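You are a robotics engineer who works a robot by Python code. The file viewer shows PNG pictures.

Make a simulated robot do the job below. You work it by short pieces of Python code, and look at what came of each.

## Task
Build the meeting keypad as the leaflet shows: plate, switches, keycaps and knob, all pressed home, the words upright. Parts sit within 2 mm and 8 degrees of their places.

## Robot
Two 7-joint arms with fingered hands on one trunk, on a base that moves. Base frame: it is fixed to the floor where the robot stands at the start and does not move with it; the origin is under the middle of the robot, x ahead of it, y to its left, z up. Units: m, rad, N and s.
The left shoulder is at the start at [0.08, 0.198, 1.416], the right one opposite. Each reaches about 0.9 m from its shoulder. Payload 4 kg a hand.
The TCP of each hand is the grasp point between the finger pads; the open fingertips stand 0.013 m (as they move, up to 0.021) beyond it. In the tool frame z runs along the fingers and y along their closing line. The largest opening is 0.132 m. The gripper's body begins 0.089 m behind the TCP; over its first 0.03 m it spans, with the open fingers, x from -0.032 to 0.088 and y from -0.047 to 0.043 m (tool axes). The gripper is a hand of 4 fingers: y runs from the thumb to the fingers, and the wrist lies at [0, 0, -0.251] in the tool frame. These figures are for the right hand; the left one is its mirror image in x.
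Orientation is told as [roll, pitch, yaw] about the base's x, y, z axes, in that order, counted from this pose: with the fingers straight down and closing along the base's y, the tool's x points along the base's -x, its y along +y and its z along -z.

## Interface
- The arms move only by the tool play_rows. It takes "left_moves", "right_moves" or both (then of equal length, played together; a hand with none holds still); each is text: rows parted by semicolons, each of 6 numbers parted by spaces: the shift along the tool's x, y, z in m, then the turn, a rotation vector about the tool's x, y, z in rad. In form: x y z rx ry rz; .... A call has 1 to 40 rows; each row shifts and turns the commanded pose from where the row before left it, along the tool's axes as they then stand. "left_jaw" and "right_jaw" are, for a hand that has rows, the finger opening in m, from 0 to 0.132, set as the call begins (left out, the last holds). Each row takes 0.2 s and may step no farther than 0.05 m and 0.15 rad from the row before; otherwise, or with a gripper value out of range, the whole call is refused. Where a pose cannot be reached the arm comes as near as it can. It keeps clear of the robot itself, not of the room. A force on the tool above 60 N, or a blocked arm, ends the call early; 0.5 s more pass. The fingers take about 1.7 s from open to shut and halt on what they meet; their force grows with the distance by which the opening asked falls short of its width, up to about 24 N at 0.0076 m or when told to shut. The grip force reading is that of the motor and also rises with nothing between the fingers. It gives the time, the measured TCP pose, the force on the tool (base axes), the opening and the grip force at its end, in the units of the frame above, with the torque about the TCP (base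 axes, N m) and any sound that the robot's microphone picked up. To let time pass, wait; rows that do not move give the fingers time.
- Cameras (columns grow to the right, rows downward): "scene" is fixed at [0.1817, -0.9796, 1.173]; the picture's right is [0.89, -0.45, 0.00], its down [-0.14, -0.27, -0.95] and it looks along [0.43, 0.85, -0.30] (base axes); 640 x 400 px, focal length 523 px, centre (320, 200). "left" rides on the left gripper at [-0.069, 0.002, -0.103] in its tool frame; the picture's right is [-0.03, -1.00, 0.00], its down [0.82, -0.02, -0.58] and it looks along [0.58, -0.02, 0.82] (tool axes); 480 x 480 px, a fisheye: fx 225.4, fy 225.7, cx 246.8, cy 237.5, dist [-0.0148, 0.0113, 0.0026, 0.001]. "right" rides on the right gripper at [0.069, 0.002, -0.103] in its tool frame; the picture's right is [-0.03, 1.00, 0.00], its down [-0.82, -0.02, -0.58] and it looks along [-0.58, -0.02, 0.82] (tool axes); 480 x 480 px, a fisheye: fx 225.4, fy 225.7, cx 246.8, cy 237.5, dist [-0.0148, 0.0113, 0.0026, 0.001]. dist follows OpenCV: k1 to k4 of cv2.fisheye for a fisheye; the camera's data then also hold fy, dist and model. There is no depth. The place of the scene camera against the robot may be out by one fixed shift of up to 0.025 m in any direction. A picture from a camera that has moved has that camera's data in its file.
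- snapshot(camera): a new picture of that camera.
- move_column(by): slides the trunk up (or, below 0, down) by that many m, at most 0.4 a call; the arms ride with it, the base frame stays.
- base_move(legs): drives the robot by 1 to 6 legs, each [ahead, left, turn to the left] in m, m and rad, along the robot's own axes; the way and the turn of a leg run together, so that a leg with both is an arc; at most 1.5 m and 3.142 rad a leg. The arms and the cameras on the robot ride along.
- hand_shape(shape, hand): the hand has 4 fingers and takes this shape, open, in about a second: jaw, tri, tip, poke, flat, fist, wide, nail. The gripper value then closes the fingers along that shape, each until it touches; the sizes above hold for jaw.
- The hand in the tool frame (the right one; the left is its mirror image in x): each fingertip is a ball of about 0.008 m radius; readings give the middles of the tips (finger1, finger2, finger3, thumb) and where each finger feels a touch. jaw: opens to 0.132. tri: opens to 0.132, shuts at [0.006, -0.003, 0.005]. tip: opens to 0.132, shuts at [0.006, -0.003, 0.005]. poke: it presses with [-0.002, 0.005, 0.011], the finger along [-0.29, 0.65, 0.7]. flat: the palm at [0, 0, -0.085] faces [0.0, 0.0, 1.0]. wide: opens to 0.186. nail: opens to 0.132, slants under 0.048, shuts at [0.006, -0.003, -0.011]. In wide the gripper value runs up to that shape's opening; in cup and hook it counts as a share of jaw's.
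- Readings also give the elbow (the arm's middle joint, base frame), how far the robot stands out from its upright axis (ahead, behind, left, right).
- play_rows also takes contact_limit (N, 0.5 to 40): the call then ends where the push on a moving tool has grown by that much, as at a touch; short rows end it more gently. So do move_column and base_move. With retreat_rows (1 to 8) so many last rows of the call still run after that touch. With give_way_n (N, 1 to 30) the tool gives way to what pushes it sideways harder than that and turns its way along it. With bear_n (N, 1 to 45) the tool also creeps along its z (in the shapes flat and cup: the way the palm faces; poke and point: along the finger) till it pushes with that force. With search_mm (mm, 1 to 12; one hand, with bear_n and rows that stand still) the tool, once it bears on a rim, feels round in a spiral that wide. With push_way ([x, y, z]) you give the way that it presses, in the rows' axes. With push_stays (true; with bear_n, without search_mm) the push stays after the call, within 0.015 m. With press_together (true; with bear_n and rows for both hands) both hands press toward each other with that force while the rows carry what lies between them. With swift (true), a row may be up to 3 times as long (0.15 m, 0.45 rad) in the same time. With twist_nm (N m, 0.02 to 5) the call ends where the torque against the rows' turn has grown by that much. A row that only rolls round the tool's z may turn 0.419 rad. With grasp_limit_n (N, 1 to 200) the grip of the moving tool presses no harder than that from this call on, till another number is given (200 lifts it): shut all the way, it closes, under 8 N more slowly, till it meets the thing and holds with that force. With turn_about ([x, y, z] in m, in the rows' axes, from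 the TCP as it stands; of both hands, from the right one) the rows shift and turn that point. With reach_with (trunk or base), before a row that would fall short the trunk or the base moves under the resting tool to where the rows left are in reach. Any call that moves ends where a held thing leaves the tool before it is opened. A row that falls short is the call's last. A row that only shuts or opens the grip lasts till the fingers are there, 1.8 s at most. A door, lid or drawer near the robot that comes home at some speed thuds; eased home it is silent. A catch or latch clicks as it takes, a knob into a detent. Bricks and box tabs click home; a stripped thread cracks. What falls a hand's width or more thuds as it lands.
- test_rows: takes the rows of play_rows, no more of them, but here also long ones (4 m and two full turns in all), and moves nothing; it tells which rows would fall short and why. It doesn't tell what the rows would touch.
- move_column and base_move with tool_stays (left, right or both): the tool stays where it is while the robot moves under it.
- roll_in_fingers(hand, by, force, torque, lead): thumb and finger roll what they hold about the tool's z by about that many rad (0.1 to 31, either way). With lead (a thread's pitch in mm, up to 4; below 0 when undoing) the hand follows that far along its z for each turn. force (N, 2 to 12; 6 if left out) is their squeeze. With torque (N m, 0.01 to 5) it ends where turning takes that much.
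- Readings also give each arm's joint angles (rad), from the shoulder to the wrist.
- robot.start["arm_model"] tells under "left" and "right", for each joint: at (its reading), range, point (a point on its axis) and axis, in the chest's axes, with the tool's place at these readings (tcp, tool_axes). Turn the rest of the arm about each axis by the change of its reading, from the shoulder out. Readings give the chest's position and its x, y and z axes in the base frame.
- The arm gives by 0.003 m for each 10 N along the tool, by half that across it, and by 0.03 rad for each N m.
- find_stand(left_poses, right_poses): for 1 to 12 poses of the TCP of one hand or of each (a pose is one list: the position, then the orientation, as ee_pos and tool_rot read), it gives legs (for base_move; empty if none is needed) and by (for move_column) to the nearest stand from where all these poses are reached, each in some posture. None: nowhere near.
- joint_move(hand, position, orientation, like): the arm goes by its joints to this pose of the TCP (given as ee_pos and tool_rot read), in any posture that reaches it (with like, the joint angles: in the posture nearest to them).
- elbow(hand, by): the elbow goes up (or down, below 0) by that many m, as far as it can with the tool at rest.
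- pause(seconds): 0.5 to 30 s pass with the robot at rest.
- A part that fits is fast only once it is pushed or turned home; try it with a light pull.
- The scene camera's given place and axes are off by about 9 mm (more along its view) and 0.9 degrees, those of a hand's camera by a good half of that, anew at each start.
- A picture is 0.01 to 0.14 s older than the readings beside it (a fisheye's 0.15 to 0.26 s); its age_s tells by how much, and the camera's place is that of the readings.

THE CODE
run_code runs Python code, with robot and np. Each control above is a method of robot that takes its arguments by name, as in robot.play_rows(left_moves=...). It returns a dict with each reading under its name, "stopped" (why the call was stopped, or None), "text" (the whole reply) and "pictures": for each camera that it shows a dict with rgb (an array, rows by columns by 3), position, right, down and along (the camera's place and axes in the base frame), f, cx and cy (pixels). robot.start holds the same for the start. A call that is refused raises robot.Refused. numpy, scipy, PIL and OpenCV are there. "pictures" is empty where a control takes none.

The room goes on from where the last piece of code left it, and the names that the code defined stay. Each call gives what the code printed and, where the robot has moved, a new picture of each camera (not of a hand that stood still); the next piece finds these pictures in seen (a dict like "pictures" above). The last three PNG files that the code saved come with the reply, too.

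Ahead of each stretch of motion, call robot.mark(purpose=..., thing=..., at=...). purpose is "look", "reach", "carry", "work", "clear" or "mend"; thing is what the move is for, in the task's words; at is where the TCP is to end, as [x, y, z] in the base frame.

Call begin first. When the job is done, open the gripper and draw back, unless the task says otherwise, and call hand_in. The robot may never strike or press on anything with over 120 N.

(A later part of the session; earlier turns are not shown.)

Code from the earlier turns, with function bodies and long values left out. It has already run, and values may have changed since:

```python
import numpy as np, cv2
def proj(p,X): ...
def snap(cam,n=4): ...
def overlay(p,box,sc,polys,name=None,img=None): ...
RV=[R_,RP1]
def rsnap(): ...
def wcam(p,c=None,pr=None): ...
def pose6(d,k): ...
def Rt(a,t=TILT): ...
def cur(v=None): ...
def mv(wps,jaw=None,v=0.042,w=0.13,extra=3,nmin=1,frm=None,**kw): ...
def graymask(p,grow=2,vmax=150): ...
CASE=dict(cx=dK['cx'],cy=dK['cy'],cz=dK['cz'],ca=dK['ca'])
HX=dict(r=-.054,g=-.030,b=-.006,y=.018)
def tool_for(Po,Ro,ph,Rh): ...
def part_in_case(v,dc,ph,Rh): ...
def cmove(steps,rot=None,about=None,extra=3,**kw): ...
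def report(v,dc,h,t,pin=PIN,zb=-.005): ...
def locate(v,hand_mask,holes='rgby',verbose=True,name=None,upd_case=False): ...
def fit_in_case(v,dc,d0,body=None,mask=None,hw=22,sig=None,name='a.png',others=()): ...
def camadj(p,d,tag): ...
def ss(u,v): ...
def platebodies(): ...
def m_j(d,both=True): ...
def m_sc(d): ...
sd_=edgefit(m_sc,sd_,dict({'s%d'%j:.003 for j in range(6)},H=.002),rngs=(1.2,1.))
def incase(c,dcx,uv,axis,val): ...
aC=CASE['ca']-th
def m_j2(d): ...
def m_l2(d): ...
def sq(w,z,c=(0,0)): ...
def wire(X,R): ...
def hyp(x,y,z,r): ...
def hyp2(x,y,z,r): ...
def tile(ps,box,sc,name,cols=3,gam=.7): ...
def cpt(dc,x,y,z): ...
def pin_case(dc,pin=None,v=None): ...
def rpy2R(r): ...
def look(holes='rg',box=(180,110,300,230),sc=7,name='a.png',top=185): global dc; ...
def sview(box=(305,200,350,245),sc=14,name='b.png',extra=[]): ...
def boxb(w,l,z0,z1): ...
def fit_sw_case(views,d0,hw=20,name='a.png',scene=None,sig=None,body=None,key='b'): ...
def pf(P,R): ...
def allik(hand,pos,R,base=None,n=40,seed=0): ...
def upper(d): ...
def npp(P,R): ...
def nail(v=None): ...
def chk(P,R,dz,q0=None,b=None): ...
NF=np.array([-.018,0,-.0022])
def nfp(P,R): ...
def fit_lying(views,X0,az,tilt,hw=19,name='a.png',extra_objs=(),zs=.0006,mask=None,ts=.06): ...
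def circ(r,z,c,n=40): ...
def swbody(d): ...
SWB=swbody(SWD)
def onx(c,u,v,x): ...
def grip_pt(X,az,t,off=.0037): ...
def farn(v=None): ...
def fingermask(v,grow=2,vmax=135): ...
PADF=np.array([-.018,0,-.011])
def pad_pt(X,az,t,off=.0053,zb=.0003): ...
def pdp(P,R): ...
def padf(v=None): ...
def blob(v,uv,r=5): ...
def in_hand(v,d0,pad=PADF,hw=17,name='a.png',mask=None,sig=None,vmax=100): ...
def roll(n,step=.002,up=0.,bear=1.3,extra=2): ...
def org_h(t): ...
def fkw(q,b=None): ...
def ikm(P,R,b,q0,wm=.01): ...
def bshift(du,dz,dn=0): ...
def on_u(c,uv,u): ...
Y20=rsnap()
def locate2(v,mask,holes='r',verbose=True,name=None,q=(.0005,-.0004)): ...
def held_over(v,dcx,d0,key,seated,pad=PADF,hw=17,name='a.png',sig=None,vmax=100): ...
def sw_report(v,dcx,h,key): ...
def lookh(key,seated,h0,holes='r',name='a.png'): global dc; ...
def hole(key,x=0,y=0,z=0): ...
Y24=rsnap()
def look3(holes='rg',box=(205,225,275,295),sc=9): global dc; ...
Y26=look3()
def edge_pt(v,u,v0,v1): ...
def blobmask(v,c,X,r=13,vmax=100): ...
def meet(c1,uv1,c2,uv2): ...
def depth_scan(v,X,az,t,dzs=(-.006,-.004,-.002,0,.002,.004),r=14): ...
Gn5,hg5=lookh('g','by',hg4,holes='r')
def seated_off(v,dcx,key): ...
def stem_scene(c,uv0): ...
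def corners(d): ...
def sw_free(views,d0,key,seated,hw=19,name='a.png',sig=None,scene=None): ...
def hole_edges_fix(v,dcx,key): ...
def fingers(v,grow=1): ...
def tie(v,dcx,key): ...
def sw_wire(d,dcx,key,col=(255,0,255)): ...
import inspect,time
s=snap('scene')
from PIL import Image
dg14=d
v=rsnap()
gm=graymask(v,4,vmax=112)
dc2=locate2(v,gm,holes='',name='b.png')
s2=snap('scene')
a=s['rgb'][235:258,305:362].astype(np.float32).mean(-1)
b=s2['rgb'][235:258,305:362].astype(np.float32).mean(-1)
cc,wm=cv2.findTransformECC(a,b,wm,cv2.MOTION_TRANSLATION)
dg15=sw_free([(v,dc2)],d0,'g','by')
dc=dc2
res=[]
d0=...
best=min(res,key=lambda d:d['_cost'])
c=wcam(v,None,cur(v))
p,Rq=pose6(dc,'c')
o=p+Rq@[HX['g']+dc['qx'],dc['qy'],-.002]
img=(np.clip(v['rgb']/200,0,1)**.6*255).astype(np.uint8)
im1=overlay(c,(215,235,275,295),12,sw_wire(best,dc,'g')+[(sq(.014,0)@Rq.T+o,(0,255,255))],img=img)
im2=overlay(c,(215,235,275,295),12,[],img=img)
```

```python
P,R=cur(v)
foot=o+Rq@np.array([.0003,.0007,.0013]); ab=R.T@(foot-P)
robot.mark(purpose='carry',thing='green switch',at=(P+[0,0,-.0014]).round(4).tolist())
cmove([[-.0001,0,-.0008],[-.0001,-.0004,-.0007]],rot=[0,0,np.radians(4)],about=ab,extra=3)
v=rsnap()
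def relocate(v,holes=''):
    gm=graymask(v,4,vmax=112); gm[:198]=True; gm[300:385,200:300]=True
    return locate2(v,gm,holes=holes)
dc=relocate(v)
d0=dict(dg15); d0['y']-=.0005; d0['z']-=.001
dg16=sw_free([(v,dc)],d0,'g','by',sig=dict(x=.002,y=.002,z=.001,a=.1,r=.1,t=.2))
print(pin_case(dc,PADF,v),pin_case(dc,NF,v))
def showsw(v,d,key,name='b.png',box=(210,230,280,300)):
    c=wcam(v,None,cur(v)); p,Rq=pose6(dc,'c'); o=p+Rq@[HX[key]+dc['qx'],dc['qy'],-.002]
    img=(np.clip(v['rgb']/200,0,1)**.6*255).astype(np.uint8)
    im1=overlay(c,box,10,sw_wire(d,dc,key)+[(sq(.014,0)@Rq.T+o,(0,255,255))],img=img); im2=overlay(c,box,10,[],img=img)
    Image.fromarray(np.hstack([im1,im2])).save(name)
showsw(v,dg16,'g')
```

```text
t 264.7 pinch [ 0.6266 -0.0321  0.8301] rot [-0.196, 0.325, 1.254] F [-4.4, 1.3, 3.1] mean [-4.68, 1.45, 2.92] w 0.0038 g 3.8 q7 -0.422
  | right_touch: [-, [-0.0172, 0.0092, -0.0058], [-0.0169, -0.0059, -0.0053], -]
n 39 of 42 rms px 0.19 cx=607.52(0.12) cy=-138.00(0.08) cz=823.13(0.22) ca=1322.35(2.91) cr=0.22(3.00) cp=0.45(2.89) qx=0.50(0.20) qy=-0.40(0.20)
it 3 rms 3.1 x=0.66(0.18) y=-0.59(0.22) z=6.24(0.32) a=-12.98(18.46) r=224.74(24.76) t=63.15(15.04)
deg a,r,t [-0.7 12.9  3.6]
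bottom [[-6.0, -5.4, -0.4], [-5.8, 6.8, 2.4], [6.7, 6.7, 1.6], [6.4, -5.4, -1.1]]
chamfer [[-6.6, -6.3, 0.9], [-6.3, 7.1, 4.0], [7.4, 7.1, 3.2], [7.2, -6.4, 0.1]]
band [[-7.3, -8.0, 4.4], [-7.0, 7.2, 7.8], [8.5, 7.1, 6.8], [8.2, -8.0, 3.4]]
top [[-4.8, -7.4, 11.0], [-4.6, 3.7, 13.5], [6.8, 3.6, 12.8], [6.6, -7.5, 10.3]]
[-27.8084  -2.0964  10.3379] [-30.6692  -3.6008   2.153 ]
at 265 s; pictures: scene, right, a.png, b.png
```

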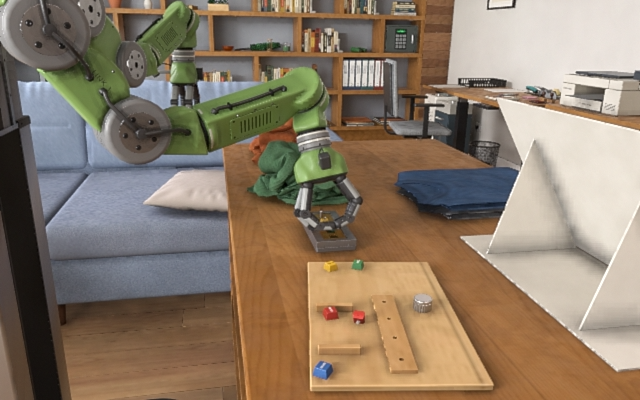

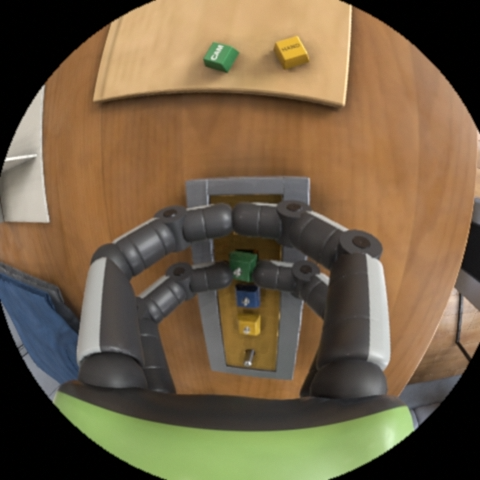

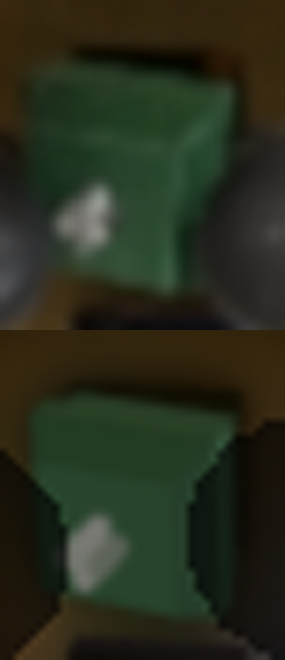

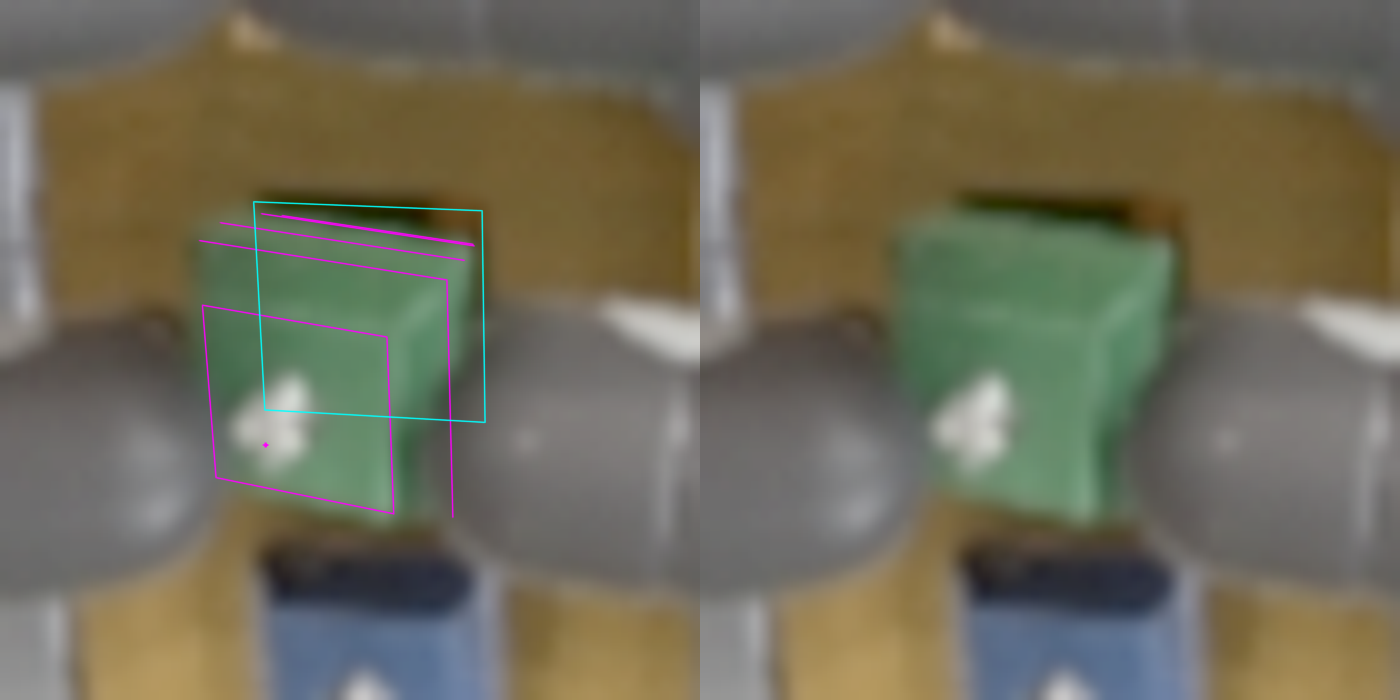

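```python
P,R=cur(v)
robot.mark(purpose='clear',thing='green switch',at=(P+[0,0,.001]).round(4).tolist())
cmove([[0,.0005,.0003],[0,.0002,.0005]],extra=4,right_jaw=.018)
v=rsnap(); dc=relocate(v)
d0=dict(dg16); d0.update(x=0,y=0,z=.005,r=0.05,t=0,a=0)
dg17=sw_free([(v,dc)],d0,'g','by',sig=dict(x=.002,y=.002,z=.0015,a=.1,r=.15,t=.15))
print(pin_case(dc,PADF,v),pin_case(dc,NF,v)); showsw(v,dg17,'g')
```

```text
t 267.1 pinch [ 0.6263 -0.0321  0.8301] rot [-0.194, 0.325, 1.254] F [1.7, 0.6, 1.0] mean [0.44, -0.44, 1.76] w 0.0173 g 0.0 q7 -0.426
  | right_touch: [-, [-0.0209, 0.024, -0.0051], -, -]
n 40 of 40 rms px 0.17 cx=607.55(0.14) cy=-138.01(0.08) cz=823.09(0.22) ca=1320.51(2.89) cr=0.23(3.00) cp=0.78(2.88) qx=0.50(0.20) qy=-0.40(0.20)
it 7 rms 2.9 x=0.64(0.15) y=-1.54(0.12) z=6.60(0.26) a=-79.29(14.20) r=151.44(15.74) t=49.68(15.26)
deg a,r,t [-4.5  8.7  2.8]
bottom [[-6.3, -6.3, 0.3], [-5.3, 6.0, 2.2], [7.2, 5.0, 1.6], [6.1, -7.3, -0.3]]
chamfer [[-7.0, -7.2, 1.7], [-5.8, 6.4, 3.7], [7.9, 5.4, 3.1], [6.8, -8.2, 1.0]]
band [[-7.7, -8.5, 5.2], [-6.5, 6.8, 7.5], [9.0, 5.6, 6.7], [7.7, -9.7, 4.4]]
top [[-5.3, -7.6, 11.7], [-4.4, 3.6, 13.5], [7.0, 2.7, 12.9], [6.1, -8.5, 11.2]]
[-27.7475  -1.814   10.4082] [-30.6023  -3.3073   2.2192]
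at 267 s; pictures: scene, right, a.png, b.png
```

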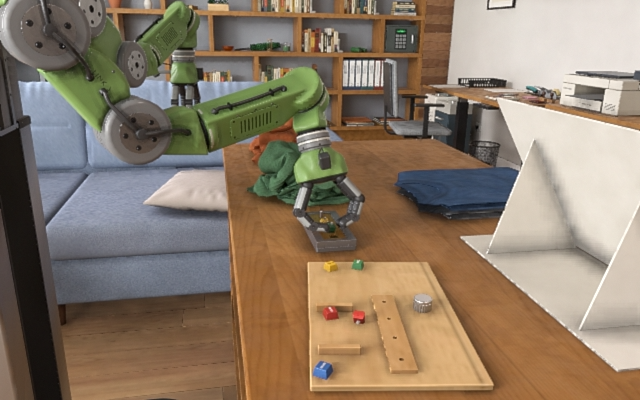

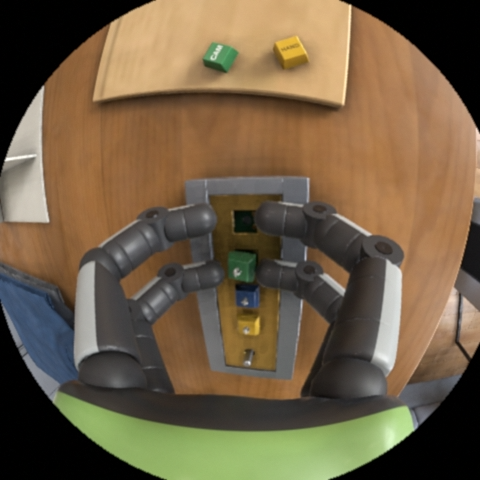

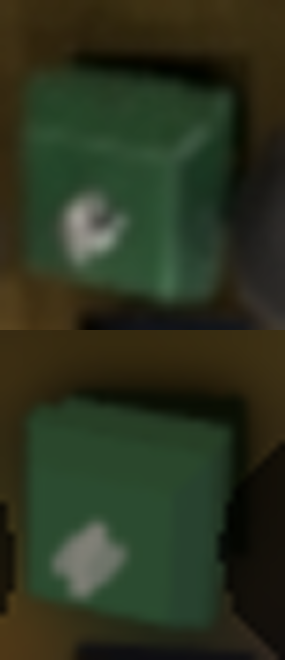

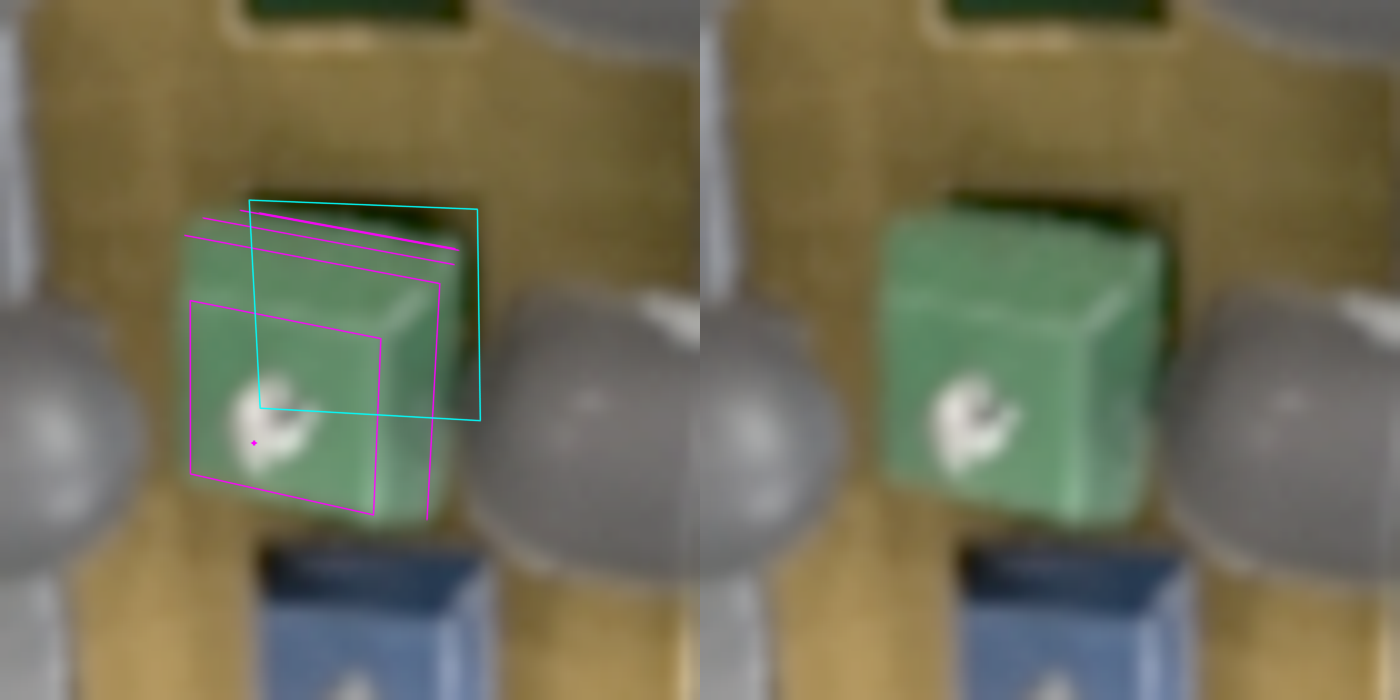

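```python
ss=[snap('scene') for _ in range(6)]
sa=dict(ss[0]); sa['rgb']=np.mean([x['rgb'] for x in ss],0).astype(np.uint8)
sc_=camadj(sa,sd_,'s')
dcs=dict(CASE); dcs.update(qx=.0005,qy=-.0004)
img=(np.clip(sa['rgb']/220,0,1)**.7*255).astype(np.uint8)
im1=overlay(sc_,(310,208,350,246),18,sw_wire(dg17,dcs,'g'),img=img); im2=overlay(sc_,(310,208,350,246),18,[],img=img)
Image.fromarray(np.hstack([im1,im2])).save('a.png')
for k in sorted([k for k in globals() if k[:2] in('dg','dy','db') and isinstance(globals()[k],dict) and 'r' in globals()[k] and 't' in globals()[k]]):
    d=globals()[k]; print(k,np.round([d['x']*1e3,d['y']*1e3,d['z']*1e3],1),np.degrees([d['a'],d['r'],d['t']]).round(1))
print(SWB if not isinstance(SWB,list) else len(SWB))
```

```text
dg10 [0.2 0.1 5.3] [  8.   17.9 -21.3]
dg11 [ 1.2 -0.   5.1] [  8.2  17.8 -20.1]
dg12 [-0.1  0.6  5.1] [ 11.2  20.2 -15.2]
dg13 [0.8 1.3 7. ] [-3.  12.7  4.9]
dg14 [0.8 1.2 7.3] [-3.  11.4  3.9]
dg15 [ 0.5 -0.3  7.2] [-3.9 12.7  3.7]
dg16 [ 0.7 -0.6  6.2] [-0.7 12.9  3.6]
dg17 [ 0.6 -1.5  6.6] [-4.5  8.7  2.8]
7
at 267 s; pictures: a.png
```

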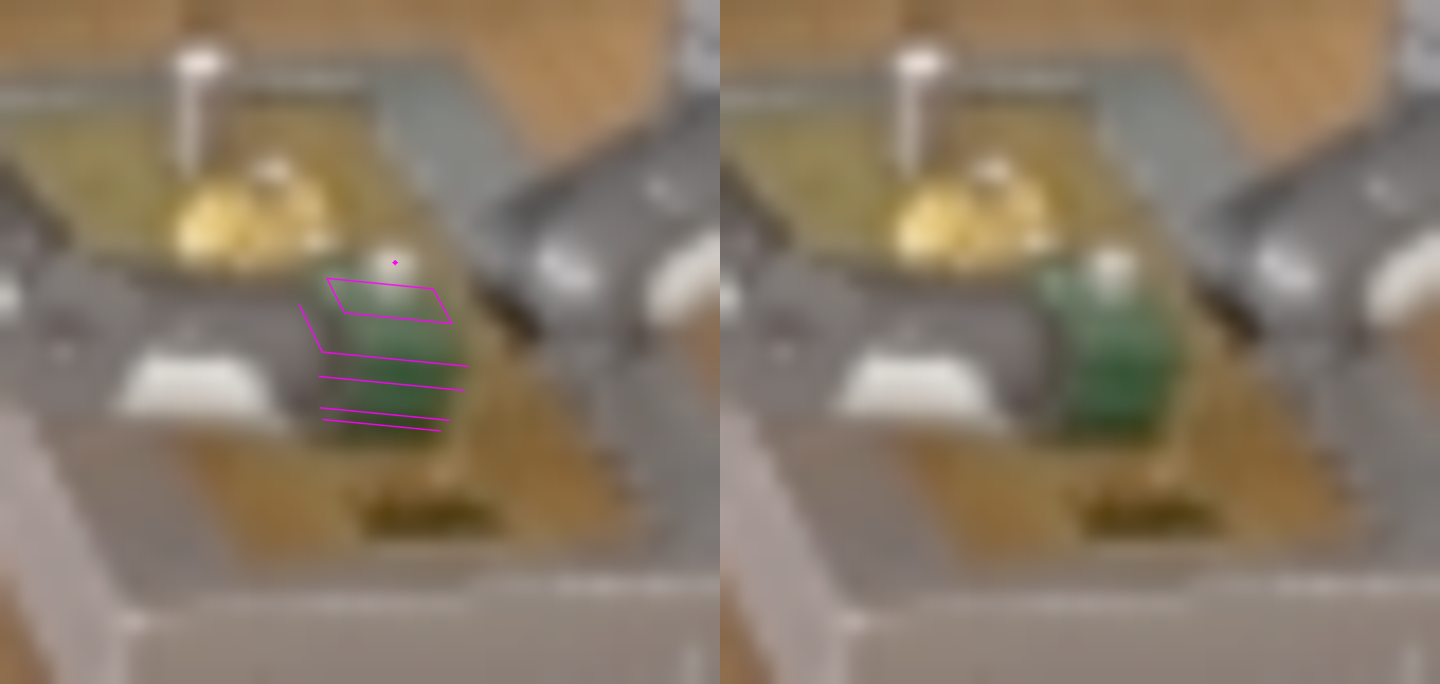

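```python
vA,dcA=v,dict(dc)
P,R=cur(v); Rn=Rt(aC,0)
tgt=cpt(dc,HX['g']+.0005,-.001,.017)
robot.mark(purpose='reach',thing='green switch',at=nfp(tgt,Rn)[0].round(4).tolist())
up=P+R@np.array([0,0,0])+[0,0,.010]
r=mv([(up,R),nfp(tgt,Rn)],v=.012,w=.09,extra=3)
v=rsnap(); dc=relocate(v,'r'); vB,dcB=v,dict(dc)
print(pin_case(dc,PADF,v),pin_case(dc,NF,v))
dg18=sw_free([(vA,dcA),(vB,dcB)],dg17,'g','by',sig=dict(x=.002,y=.002,z=.0015,a=.1,r=.15,t=.15)); showsw(v,dg18,'g',box=(205,225,285,305))
```

```text
t 269.2 pinch [ 0.6259 -0.0313  0.8324] rot [0.004, 0.002, 1.323] F [-0.1, 0.4, 0.0] mean [-0.07, -0.04, -0.02] w 0.0177 g 0.1 q7 -0.719
n 38 of 38 rms px 0.23 cx=607.52(0.08) cy=-137.29(0.14) cz=823.01(0.21) ca=1321.94(1.14) cr=0.05(2.92) cp=-1.51(2.38) qx=0.50(0.20) qy=-0.33(0.13)
[-30.7675  -2.0621  25.351 ] [-30.7961  -2.0242  16.5511]
it 5 rms 3.2 x=-0.18(0.10) y=-1.18(0.05) z=8.30(0.13) a=-77.57(8.11) r=137.42(8.69) t=57.97(10.18)
deg a,r,t [-4.4  7.9  3.3]
bottom [[-7.2, -6.1, 2.1], [-6.2, 6.3, 3.8], [6.3, 5.3, 3.1], [5.3, -7.0, 1.4]]
chamfer [[-7.8, -6.9, 3.5], [-6.7, 6.7, 5.4], [7.0, 5.7, 4.6], [5.9, -7.9, 2.7]]
band [[-8.5, -8.2, 7.0], [-7.3, 7.1, 9.2], [8.1, 6.0, 8.3], [6.9, -9.3, 6.1]]
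top [[-6.0, -7.2, 13.6], [-5.1, 4.1, 15.1], [6.2, 3.2, 14.5], [5.3, -8.0, 12.9]]
at 269 s; pictures: scene, right, a.png, b.png
```

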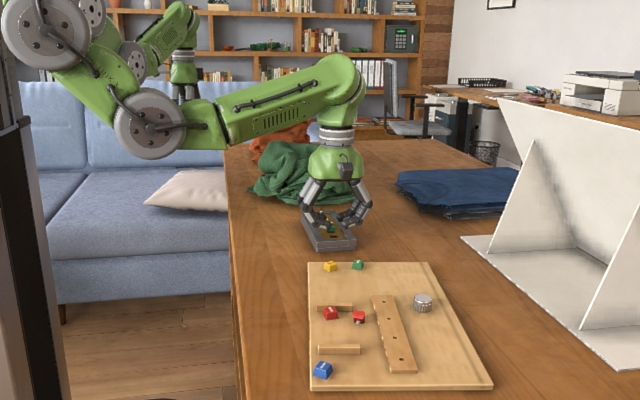

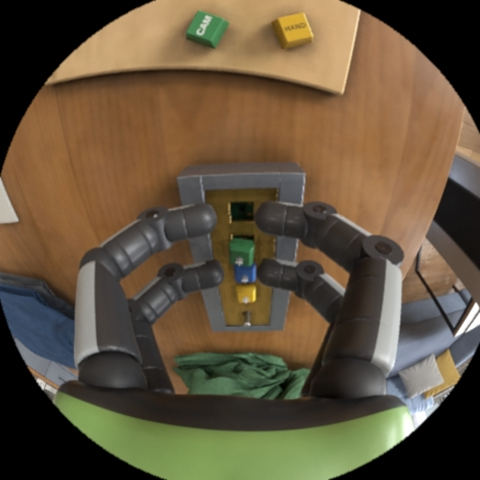

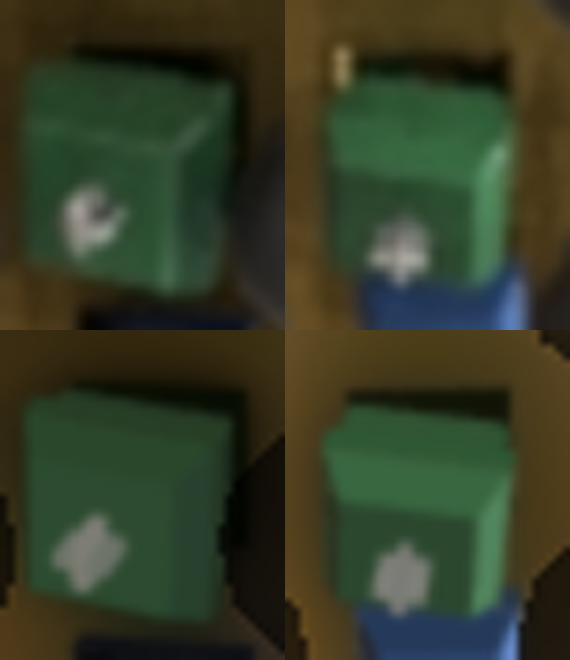

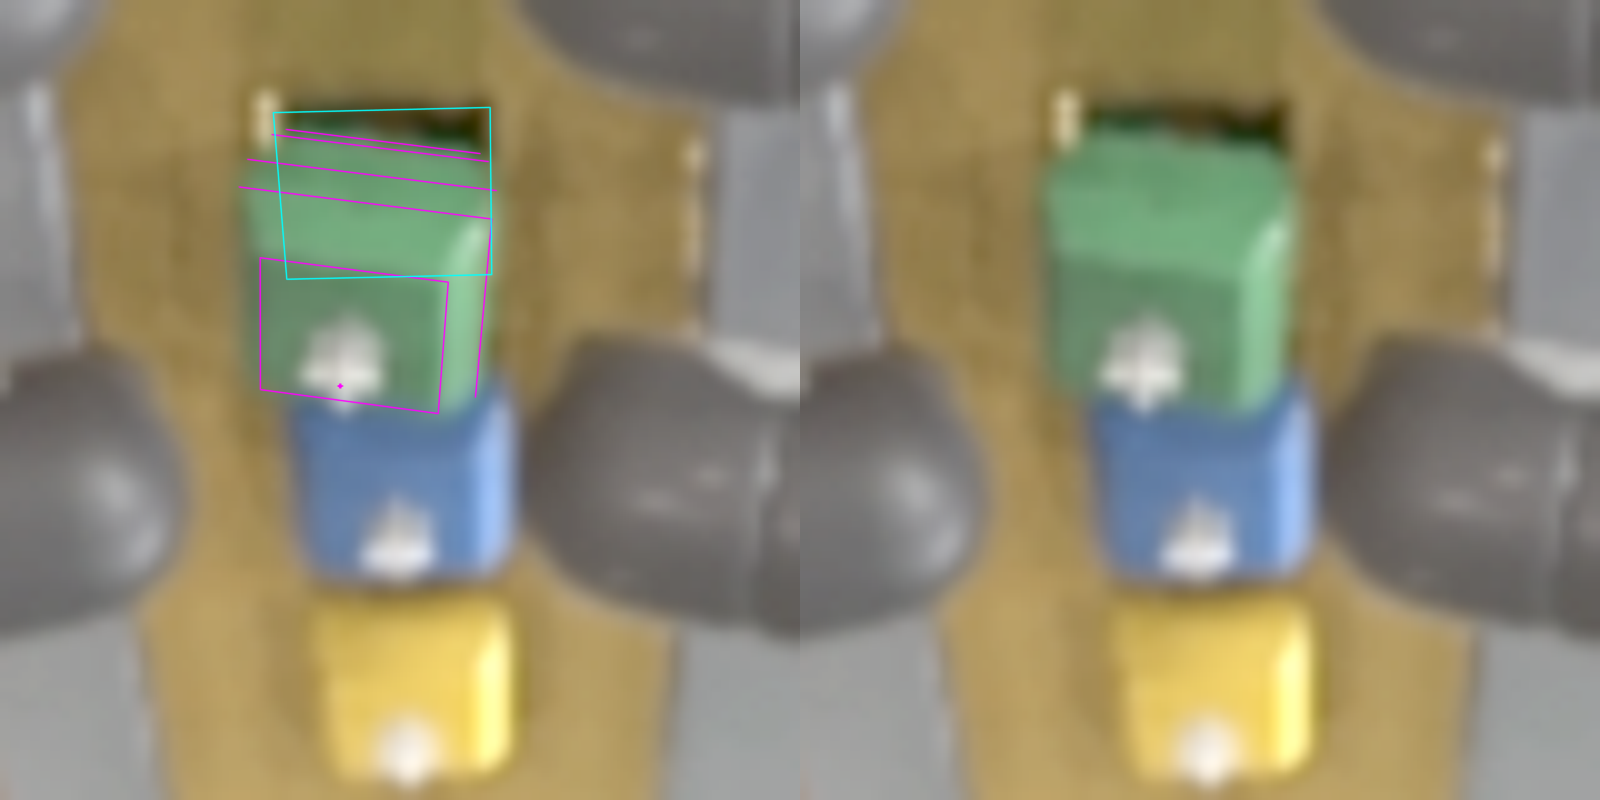

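```python
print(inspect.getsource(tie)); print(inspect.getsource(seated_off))
for part in SWB:
    try: print(type(part),[np.round(np.array(x)*1e3,1).tolist() if hasattr(x,'__len__') and not isinstance(x,str) else x for x in part][:1])
    except Exception as e: print(part)
ss=[snap('scene') for _ in range(6)]
sa=dict(ss[0]); sa['rgb']=np.mean([x['rgb'] for x in ss],0).astype(np.uint8); sc_=camadj(sa,sd_,'s')
img=(np.clip(sa['rgb']/220,0,1)**.7*255).astype(np.uint8)
im1=overlay(sc_,(310,208,350,246),18,sw_wire(dg17,dcs,'g')+sw_wire(dg18,dcs,'g',(0,255,255)),img=img); im2=overlay(sc_,(310,208,350,246),18,[],img=img)
Image.fromarray(np.hstack([im1,im2])).save('a.png')
```

```text
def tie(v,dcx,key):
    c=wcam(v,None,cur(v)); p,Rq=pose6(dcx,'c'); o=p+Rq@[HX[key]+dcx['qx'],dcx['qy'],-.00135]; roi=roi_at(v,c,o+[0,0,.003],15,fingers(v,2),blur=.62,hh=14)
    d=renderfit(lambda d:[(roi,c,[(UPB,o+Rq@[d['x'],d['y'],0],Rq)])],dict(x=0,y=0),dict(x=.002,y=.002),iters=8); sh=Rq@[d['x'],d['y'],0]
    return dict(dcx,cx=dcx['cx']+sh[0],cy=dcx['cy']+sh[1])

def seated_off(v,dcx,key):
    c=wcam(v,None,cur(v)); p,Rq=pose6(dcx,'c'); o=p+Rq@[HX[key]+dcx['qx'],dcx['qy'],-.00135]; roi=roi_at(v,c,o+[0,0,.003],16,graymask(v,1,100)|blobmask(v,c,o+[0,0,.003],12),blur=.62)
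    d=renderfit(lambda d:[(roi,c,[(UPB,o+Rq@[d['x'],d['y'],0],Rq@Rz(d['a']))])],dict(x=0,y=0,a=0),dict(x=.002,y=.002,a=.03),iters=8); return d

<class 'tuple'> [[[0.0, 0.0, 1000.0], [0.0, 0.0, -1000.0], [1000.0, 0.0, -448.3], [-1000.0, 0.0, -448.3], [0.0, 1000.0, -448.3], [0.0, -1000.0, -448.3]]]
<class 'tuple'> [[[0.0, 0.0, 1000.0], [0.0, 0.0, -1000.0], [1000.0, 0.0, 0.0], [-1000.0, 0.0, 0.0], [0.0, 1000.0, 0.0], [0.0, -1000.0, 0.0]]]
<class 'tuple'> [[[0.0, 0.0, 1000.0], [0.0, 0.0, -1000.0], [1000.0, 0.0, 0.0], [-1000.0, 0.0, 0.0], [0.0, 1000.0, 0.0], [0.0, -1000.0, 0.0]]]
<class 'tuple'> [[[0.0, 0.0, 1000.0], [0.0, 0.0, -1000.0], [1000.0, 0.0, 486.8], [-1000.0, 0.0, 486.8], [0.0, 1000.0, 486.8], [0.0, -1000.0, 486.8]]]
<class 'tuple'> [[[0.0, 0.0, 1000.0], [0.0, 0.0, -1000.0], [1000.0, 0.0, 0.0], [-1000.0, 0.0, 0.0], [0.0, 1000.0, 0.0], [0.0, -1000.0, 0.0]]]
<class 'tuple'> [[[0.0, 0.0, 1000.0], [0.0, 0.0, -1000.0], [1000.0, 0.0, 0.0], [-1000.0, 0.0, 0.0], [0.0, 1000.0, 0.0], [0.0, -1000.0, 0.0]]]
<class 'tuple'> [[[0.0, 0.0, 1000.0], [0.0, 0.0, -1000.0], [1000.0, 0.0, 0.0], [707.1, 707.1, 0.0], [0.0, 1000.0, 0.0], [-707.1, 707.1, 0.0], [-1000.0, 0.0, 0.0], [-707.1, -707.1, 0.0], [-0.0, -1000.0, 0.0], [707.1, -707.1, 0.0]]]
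at 269 s; pictures: a.png
```

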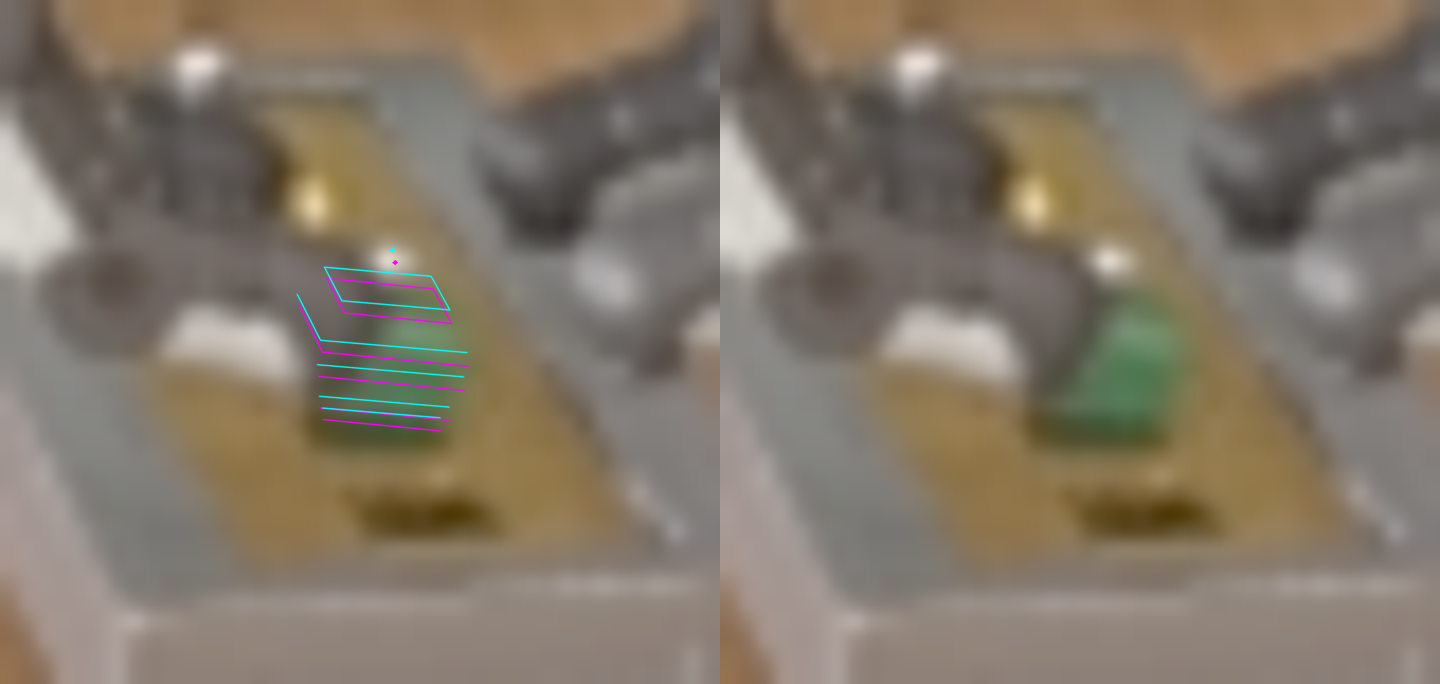

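```python
for part in SWB: print(np.round(np.array(part[1])*1e3,2),part[2:] )
dA=tie(vA,dcA,'y'); dB=tie(vB,dcB,'y')
dA2=tie(vA,dcA,'b')
dg18=sw_free([(vA,dA),(vB,dB)],dg17,'g','by',sig=dict(x=.002,y=.002,z=.0015,a=.1,r=.15,t=.15))
for vv,dd in ((vA,dA),(vB,dB)):
    sw_free([(vv,dd)],dg18,'g','by',sig=dict(x=.002,y=.002,z=.0003,a=.1,r=.15,t=.15))
```

```text
[-4.3   5.75  8.83  8.83  8.83  8.83] (None,)
[-0.65  4.3   6.9   6.9   6.9   6.9 ] (None,)
[2.   0.65 7.75 7.75 7.75 7.75] (None,)
[ 5.8  -2.    8.52  8.52  8.52  8.52] (None,)
[10.  -5.8  2.1  2.1  0.6  0.6] (array([0, 0, 0, 0, 0, 0]),)
[10.  -5.8  0.6  0.6  2.1  2.1] (array([0, 0, 0, 0, 0, 0]),)
[-5.75  8.4   2.    2.    2.    2.    2.    2.    2.    2.  ] (array([0, 0, 0, 0, 0, 0, 0, 0, 0, 0]),)
it 2 rms 3.4 x=-0.08(0.09) y=-0.11(0.05)
it 3 rms 6.3 x=-0.02(0.08) y=0.13(0.04)
it 2 rms 3.9 x=0.01(0.07) y=-0.12(0.07)
it 2 rms 3.2 x=0.32(0.11) y=-1.21(0.06) z=7.66(0.13) a=-70.12(8.28) r=153.33(8.97) t=67.03(10.64)
deg a,r,t [-4.   8.8  3.8]
bottom [[-6.7, -6.1, 1.5], [-5.8, 6.3, 3.4], [6.7, 5.4, 2.5], [5.8, -6.9, 0.6]]
chamfer [[-7.3, -6.9, 2.8], [-6.3, 6.7, 4.9], [7.5, 5.8, 4.0], [6.4, -7.8, 1.9]]
band [[-8.0, -8.2, 6.4], [-6.9, 7.0, 8.7], [8.6, 6.0, 7.7], [7.4, -9.2, 5.3]]
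top [[-5.5, -7.4, 12.9], [-4.6, 3.9, 14.6], [6.7, 3.1, 13.9], [5.9, -8.1, 12.1]]
it 1 rms 3.1 x=0.33(0.13) y=-1.25(0.11) z=7.55(0.18) a=-73.59(13.66) r=148.02(14.84) t=64.08(13.00)
deg a,r,t [-4.2  8.5  3.7]
bottom [[-6.7, -6.1, 1.4], [-5.7, 6.2, 3.2], [6.7, 5.4, 2.4], [5.8, -7.0, 0.6]]
chamfer [[-7.3, -6.9, 2.7], [-6.2, 6.7, 4.8], [7.5, 5.7, 3.9], [6.4, -7.9, 1.9]]
band [[-8.0, -8.3, 6.3], [-6.8, 7.0, 8.5], [8.6, 6.0, 7.6], [7.4, -9.3, 5.3]]
top [[-5.5, -7.4, 12.8], [-4.6, 3.9, 14.5], [6.7, 3.1, 13.8], [5.9, -8.1, 12.1]]
it 1 rms 3.3 x=0.54(0.20) y=-1.17(0.08) z=7.44(0.20) a=-70.15(11.04) r=155.54(12.44) t=79.81(15.49)
deg a,r,t [-4.   8.9  4.6]
bottom [[-6.5, -6.0, 1.3], [-5.6, 6.3, 3.2], [6.8, 5.5, 2.3], [5.9, -6.8, 0.3]]
chamfer [[-7.1, -6.8, 2.7], [-6.1, 6.8, 4.8], [7.6, 5.9, 3.7], [6.6, -7.7, 1.6]]
band [[-7.8, -8.2, 6.2], [-6.6, 7.1, 8.6], [8.8, 6.1, 7.4], [7.6, -9.2, 5.0]]
top [[-5.2, -7.4, 12.7], [-4.3, 3.9, 14.5], [7.0, 3.2, 13.6], [6.2, -8.1, 11.8]]
at 269 s; pictures: a.png
```

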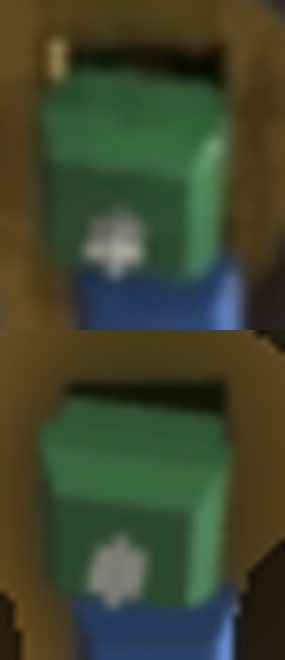

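```python
for k,d in list(globals().items()):
    if isinstance(d,dict) and all(q in d for q in 'xyzart'):
        try: print(k,np.round([d['x']*1e3,d['y']*1e3,d['z']*1e3],1),np.degrees([d['a'],d['r'],d['t']]).round(1))
        except Exception as e: pass
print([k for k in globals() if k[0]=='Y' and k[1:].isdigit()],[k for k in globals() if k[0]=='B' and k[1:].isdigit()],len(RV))
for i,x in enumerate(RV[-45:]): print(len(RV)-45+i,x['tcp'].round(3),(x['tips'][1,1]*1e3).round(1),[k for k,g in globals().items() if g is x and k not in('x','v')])
```

```text
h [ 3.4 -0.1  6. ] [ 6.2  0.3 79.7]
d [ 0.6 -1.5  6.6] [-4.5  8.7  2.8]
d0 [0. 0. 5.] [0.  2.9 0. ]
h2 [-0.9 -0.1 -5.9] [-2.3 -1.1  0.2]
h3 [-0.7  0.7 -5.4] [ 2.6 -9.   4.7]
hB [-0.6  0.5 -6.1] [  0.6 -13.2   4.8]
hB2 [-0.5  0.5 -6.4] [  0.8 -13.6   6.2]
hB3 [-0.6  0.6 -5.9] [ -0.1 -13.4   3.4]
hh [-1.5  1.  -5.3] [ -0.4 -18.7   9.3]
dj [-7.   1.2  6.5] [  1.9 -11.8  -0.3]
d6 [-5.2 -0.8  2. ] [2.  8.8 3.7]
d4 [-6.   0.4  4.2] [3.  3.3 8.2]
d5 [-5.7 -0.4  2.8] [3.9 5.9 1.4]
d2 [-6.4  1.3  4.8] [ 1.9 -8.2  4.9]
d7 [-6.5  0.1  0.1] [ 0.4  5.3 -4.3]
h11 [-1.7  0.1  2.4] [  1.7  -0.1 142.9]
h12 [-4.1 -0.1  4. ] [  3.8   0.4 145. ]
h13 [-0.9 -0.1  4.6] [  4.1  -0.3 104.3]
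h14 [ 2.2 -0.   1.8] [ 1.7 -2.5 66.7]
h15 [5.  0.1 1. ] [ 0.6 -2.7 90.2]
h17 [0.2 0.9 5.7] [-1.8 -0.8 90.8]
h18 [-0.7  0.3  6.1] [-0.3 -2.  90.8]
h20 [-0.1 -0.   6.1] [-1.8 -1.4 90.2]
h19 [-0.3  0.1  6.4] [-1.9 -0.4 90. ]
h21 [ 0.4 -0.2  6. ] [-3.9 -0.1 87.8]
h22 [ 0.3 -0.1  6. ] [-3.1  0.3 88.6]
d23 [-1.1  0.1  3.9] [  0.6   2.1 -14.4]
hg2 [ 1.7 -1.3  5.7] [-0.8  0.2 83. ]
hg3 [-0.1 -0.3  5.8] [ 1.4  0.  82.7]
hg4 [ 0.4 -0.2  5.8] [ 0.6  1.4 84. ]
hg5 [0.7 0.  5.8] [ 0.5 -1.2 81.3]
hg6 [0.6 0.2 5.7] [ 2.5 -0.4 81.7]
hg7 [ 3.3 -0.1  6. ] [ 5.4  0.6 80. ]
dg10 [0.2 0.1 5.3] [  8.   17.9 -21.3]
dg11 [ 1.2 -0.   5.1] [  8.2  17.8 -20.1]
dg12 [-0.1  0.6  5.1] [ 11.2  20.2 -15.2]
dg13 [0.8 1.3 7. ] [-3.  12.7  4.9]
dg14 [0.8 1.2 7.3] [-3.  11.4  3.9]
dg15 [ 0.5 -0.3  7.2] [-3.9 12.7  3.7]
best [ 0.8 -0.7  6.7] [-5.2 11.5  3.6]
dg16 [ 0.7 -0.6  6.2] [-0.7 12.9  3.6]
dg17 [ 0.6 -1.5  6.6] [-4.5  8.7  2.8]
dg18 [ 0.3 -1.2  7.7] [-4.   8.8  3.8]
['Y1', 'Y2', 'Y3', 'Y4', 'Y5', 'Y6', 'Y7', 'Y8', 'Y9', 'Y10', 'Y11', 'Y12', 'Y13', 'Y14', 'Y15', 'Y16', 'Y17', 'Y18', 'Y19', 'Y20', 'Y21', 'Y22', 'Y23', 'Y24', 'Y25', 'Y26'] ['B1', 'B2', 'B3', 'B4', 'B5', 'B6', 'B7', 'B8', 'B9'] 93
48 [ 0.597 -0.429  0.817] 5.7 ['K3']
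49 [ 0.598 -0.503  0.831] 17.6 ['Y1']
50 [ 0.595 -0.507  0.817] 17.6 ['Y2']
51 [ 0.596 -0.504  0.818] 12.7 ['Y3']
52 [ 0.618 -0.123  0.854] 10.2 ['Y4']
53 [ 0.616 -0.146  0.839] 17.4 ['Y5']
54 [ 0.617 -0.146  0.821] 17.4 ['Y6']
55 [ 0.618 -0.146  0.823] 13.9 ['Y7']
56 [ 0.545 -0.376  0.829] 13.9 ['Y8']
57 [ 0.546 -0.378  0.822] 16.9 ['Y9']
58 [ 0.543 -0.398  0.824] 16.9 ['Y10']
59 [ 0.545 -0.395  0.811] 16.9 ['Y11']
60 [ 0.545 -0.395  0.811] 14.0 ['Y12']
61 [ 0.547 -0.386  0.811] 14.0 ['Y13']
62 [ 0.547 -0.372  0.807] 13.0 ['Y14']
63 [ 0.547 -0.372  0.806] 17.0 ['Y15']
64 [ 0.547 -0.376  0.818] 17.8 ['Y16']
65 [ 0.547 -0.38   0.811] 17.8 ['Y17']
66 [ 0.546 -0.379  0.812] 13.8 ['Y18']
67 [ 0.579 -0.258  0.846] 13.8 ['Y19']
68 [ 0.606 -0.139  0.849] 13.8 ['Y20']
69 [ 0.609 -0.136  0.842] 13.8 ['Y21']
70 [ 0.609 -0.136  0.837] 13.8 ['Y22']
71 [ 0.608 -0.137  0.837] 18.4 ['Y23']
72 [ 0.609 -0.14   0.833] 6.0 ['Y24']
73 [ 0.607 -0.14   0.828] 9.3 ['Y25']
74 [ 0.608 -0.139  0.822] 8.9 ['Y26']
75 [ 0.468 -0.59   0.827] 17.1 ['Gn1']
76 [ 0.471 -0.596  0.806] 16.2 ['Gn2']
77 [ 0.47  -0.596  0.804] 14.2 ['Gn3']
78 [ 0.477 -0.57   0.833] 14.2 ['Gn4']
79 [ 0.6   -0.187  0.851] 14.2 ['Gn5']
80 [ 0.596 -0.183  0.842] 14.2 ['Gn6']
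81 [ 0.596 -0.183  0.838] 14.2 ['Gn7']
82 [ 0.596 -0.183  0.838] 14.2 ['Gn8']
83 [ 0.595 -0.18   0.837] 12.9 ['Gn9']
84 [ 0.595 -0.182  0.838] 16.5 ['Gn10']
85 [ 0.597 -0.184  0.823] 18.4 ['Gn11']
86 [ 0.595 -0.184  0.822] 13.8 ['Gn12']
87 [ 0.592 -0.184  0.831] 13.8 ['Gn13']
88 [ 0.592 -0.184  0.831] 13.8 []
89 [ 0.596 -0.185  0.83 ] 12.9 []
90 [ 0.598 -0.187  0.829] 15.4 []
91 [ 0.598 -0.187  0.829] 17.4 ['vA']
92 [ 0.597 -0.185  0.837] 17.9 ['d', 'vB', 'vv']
at 269 s; pictures: none, as the robot has not moved
```

```python
def avg(n=8,cam='right'):
    ps=[robot.snapshot(camera=cam)['pictures'][cam] for _ in range(n)]
    return np.mean([p['rgb'] for p in ps],0)
def zoom(v,X,hw=22,sc=10,gam=.5,top=200,img=None):
    c=wcam(v,None,cur(v)); uv=proj(c,X); x,y=int(uv[0]),int(uv[1]); im=(v['rgb'] if img is None else img).astype(float)
    im=np.pad(im,((50,50),(50,50),(0,0)))[y+50-hw:y+50+hw,x+50-hw:x+50+hw]
    im=(np.clip(im/top,0,1)**gam*255).astype(np.uint8); return cv2.resize(im,None,fx=sc,fy=sc,interpolation=cv2.INTER_CUBIC)
ims=[zoom(vB,cpt(dcB,-.042,0,0),26,8),zoom(vA,cpt(dcA,-.054,0,-.002),26,8),zoom(Y26,cpt(dc,-.03,0,-.002),26,8),zoom(Y24,cpt(dc,-.03,0,-.002),26,8),zoom(Gn5,padf(Gn5),26,8),zoom(Y20,padf(Y20),26,8)]
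Image.fromarray(np.vstack([np.hstack(ims[:3]),np.hstack(ims[3:])])).save('a.png')
```

```text
at 269 s; pictures: a.png
```

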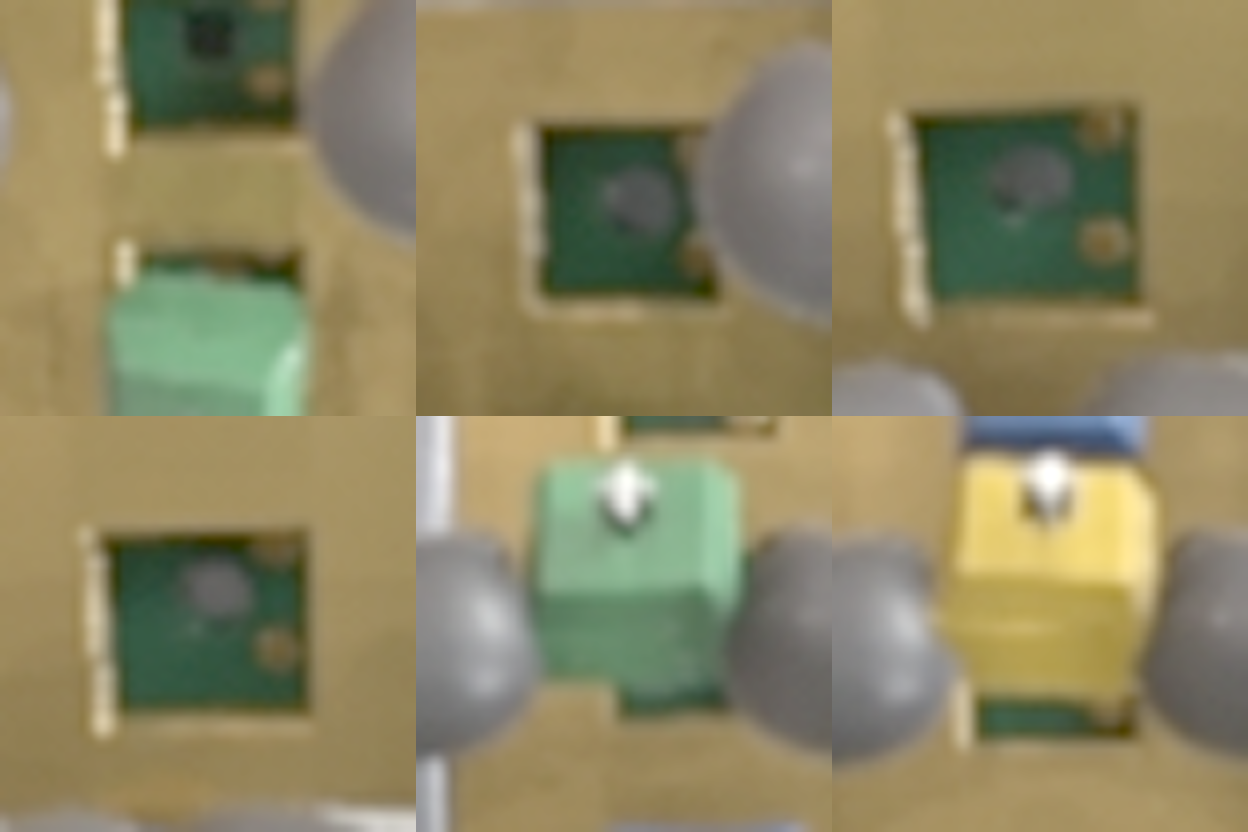

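```python
names=['Y1','Y2','Y3','Y4','Y5','Y6','Y7','Y8','Y9','Y10','Y11','Y12','Y13','Y14','Y15','Y16','Y17','Y18','Gn1','Gn2']
ims=[]
for n_ in names:
    x=globals()[n_]; im=x['rgb'][185:325,180:310].astype(float); im=(np.clip(im/230,0,1)**.7*255).astype(np.uint8); im=cv2.resize(im,None,fx=2.4,fy=2.4,interpolation=cv2.INTER_CUBIC); cv2.putText(im,n_,(5,20),0,.7,(255,0,0),2); ims.append(im)
Image.fromarray(np.vstack([np.hstack(ims[i:i+5]) for i in range(0,20,5)])).save('a.png')
```

```text
at 269 s; pictures: a.png
```

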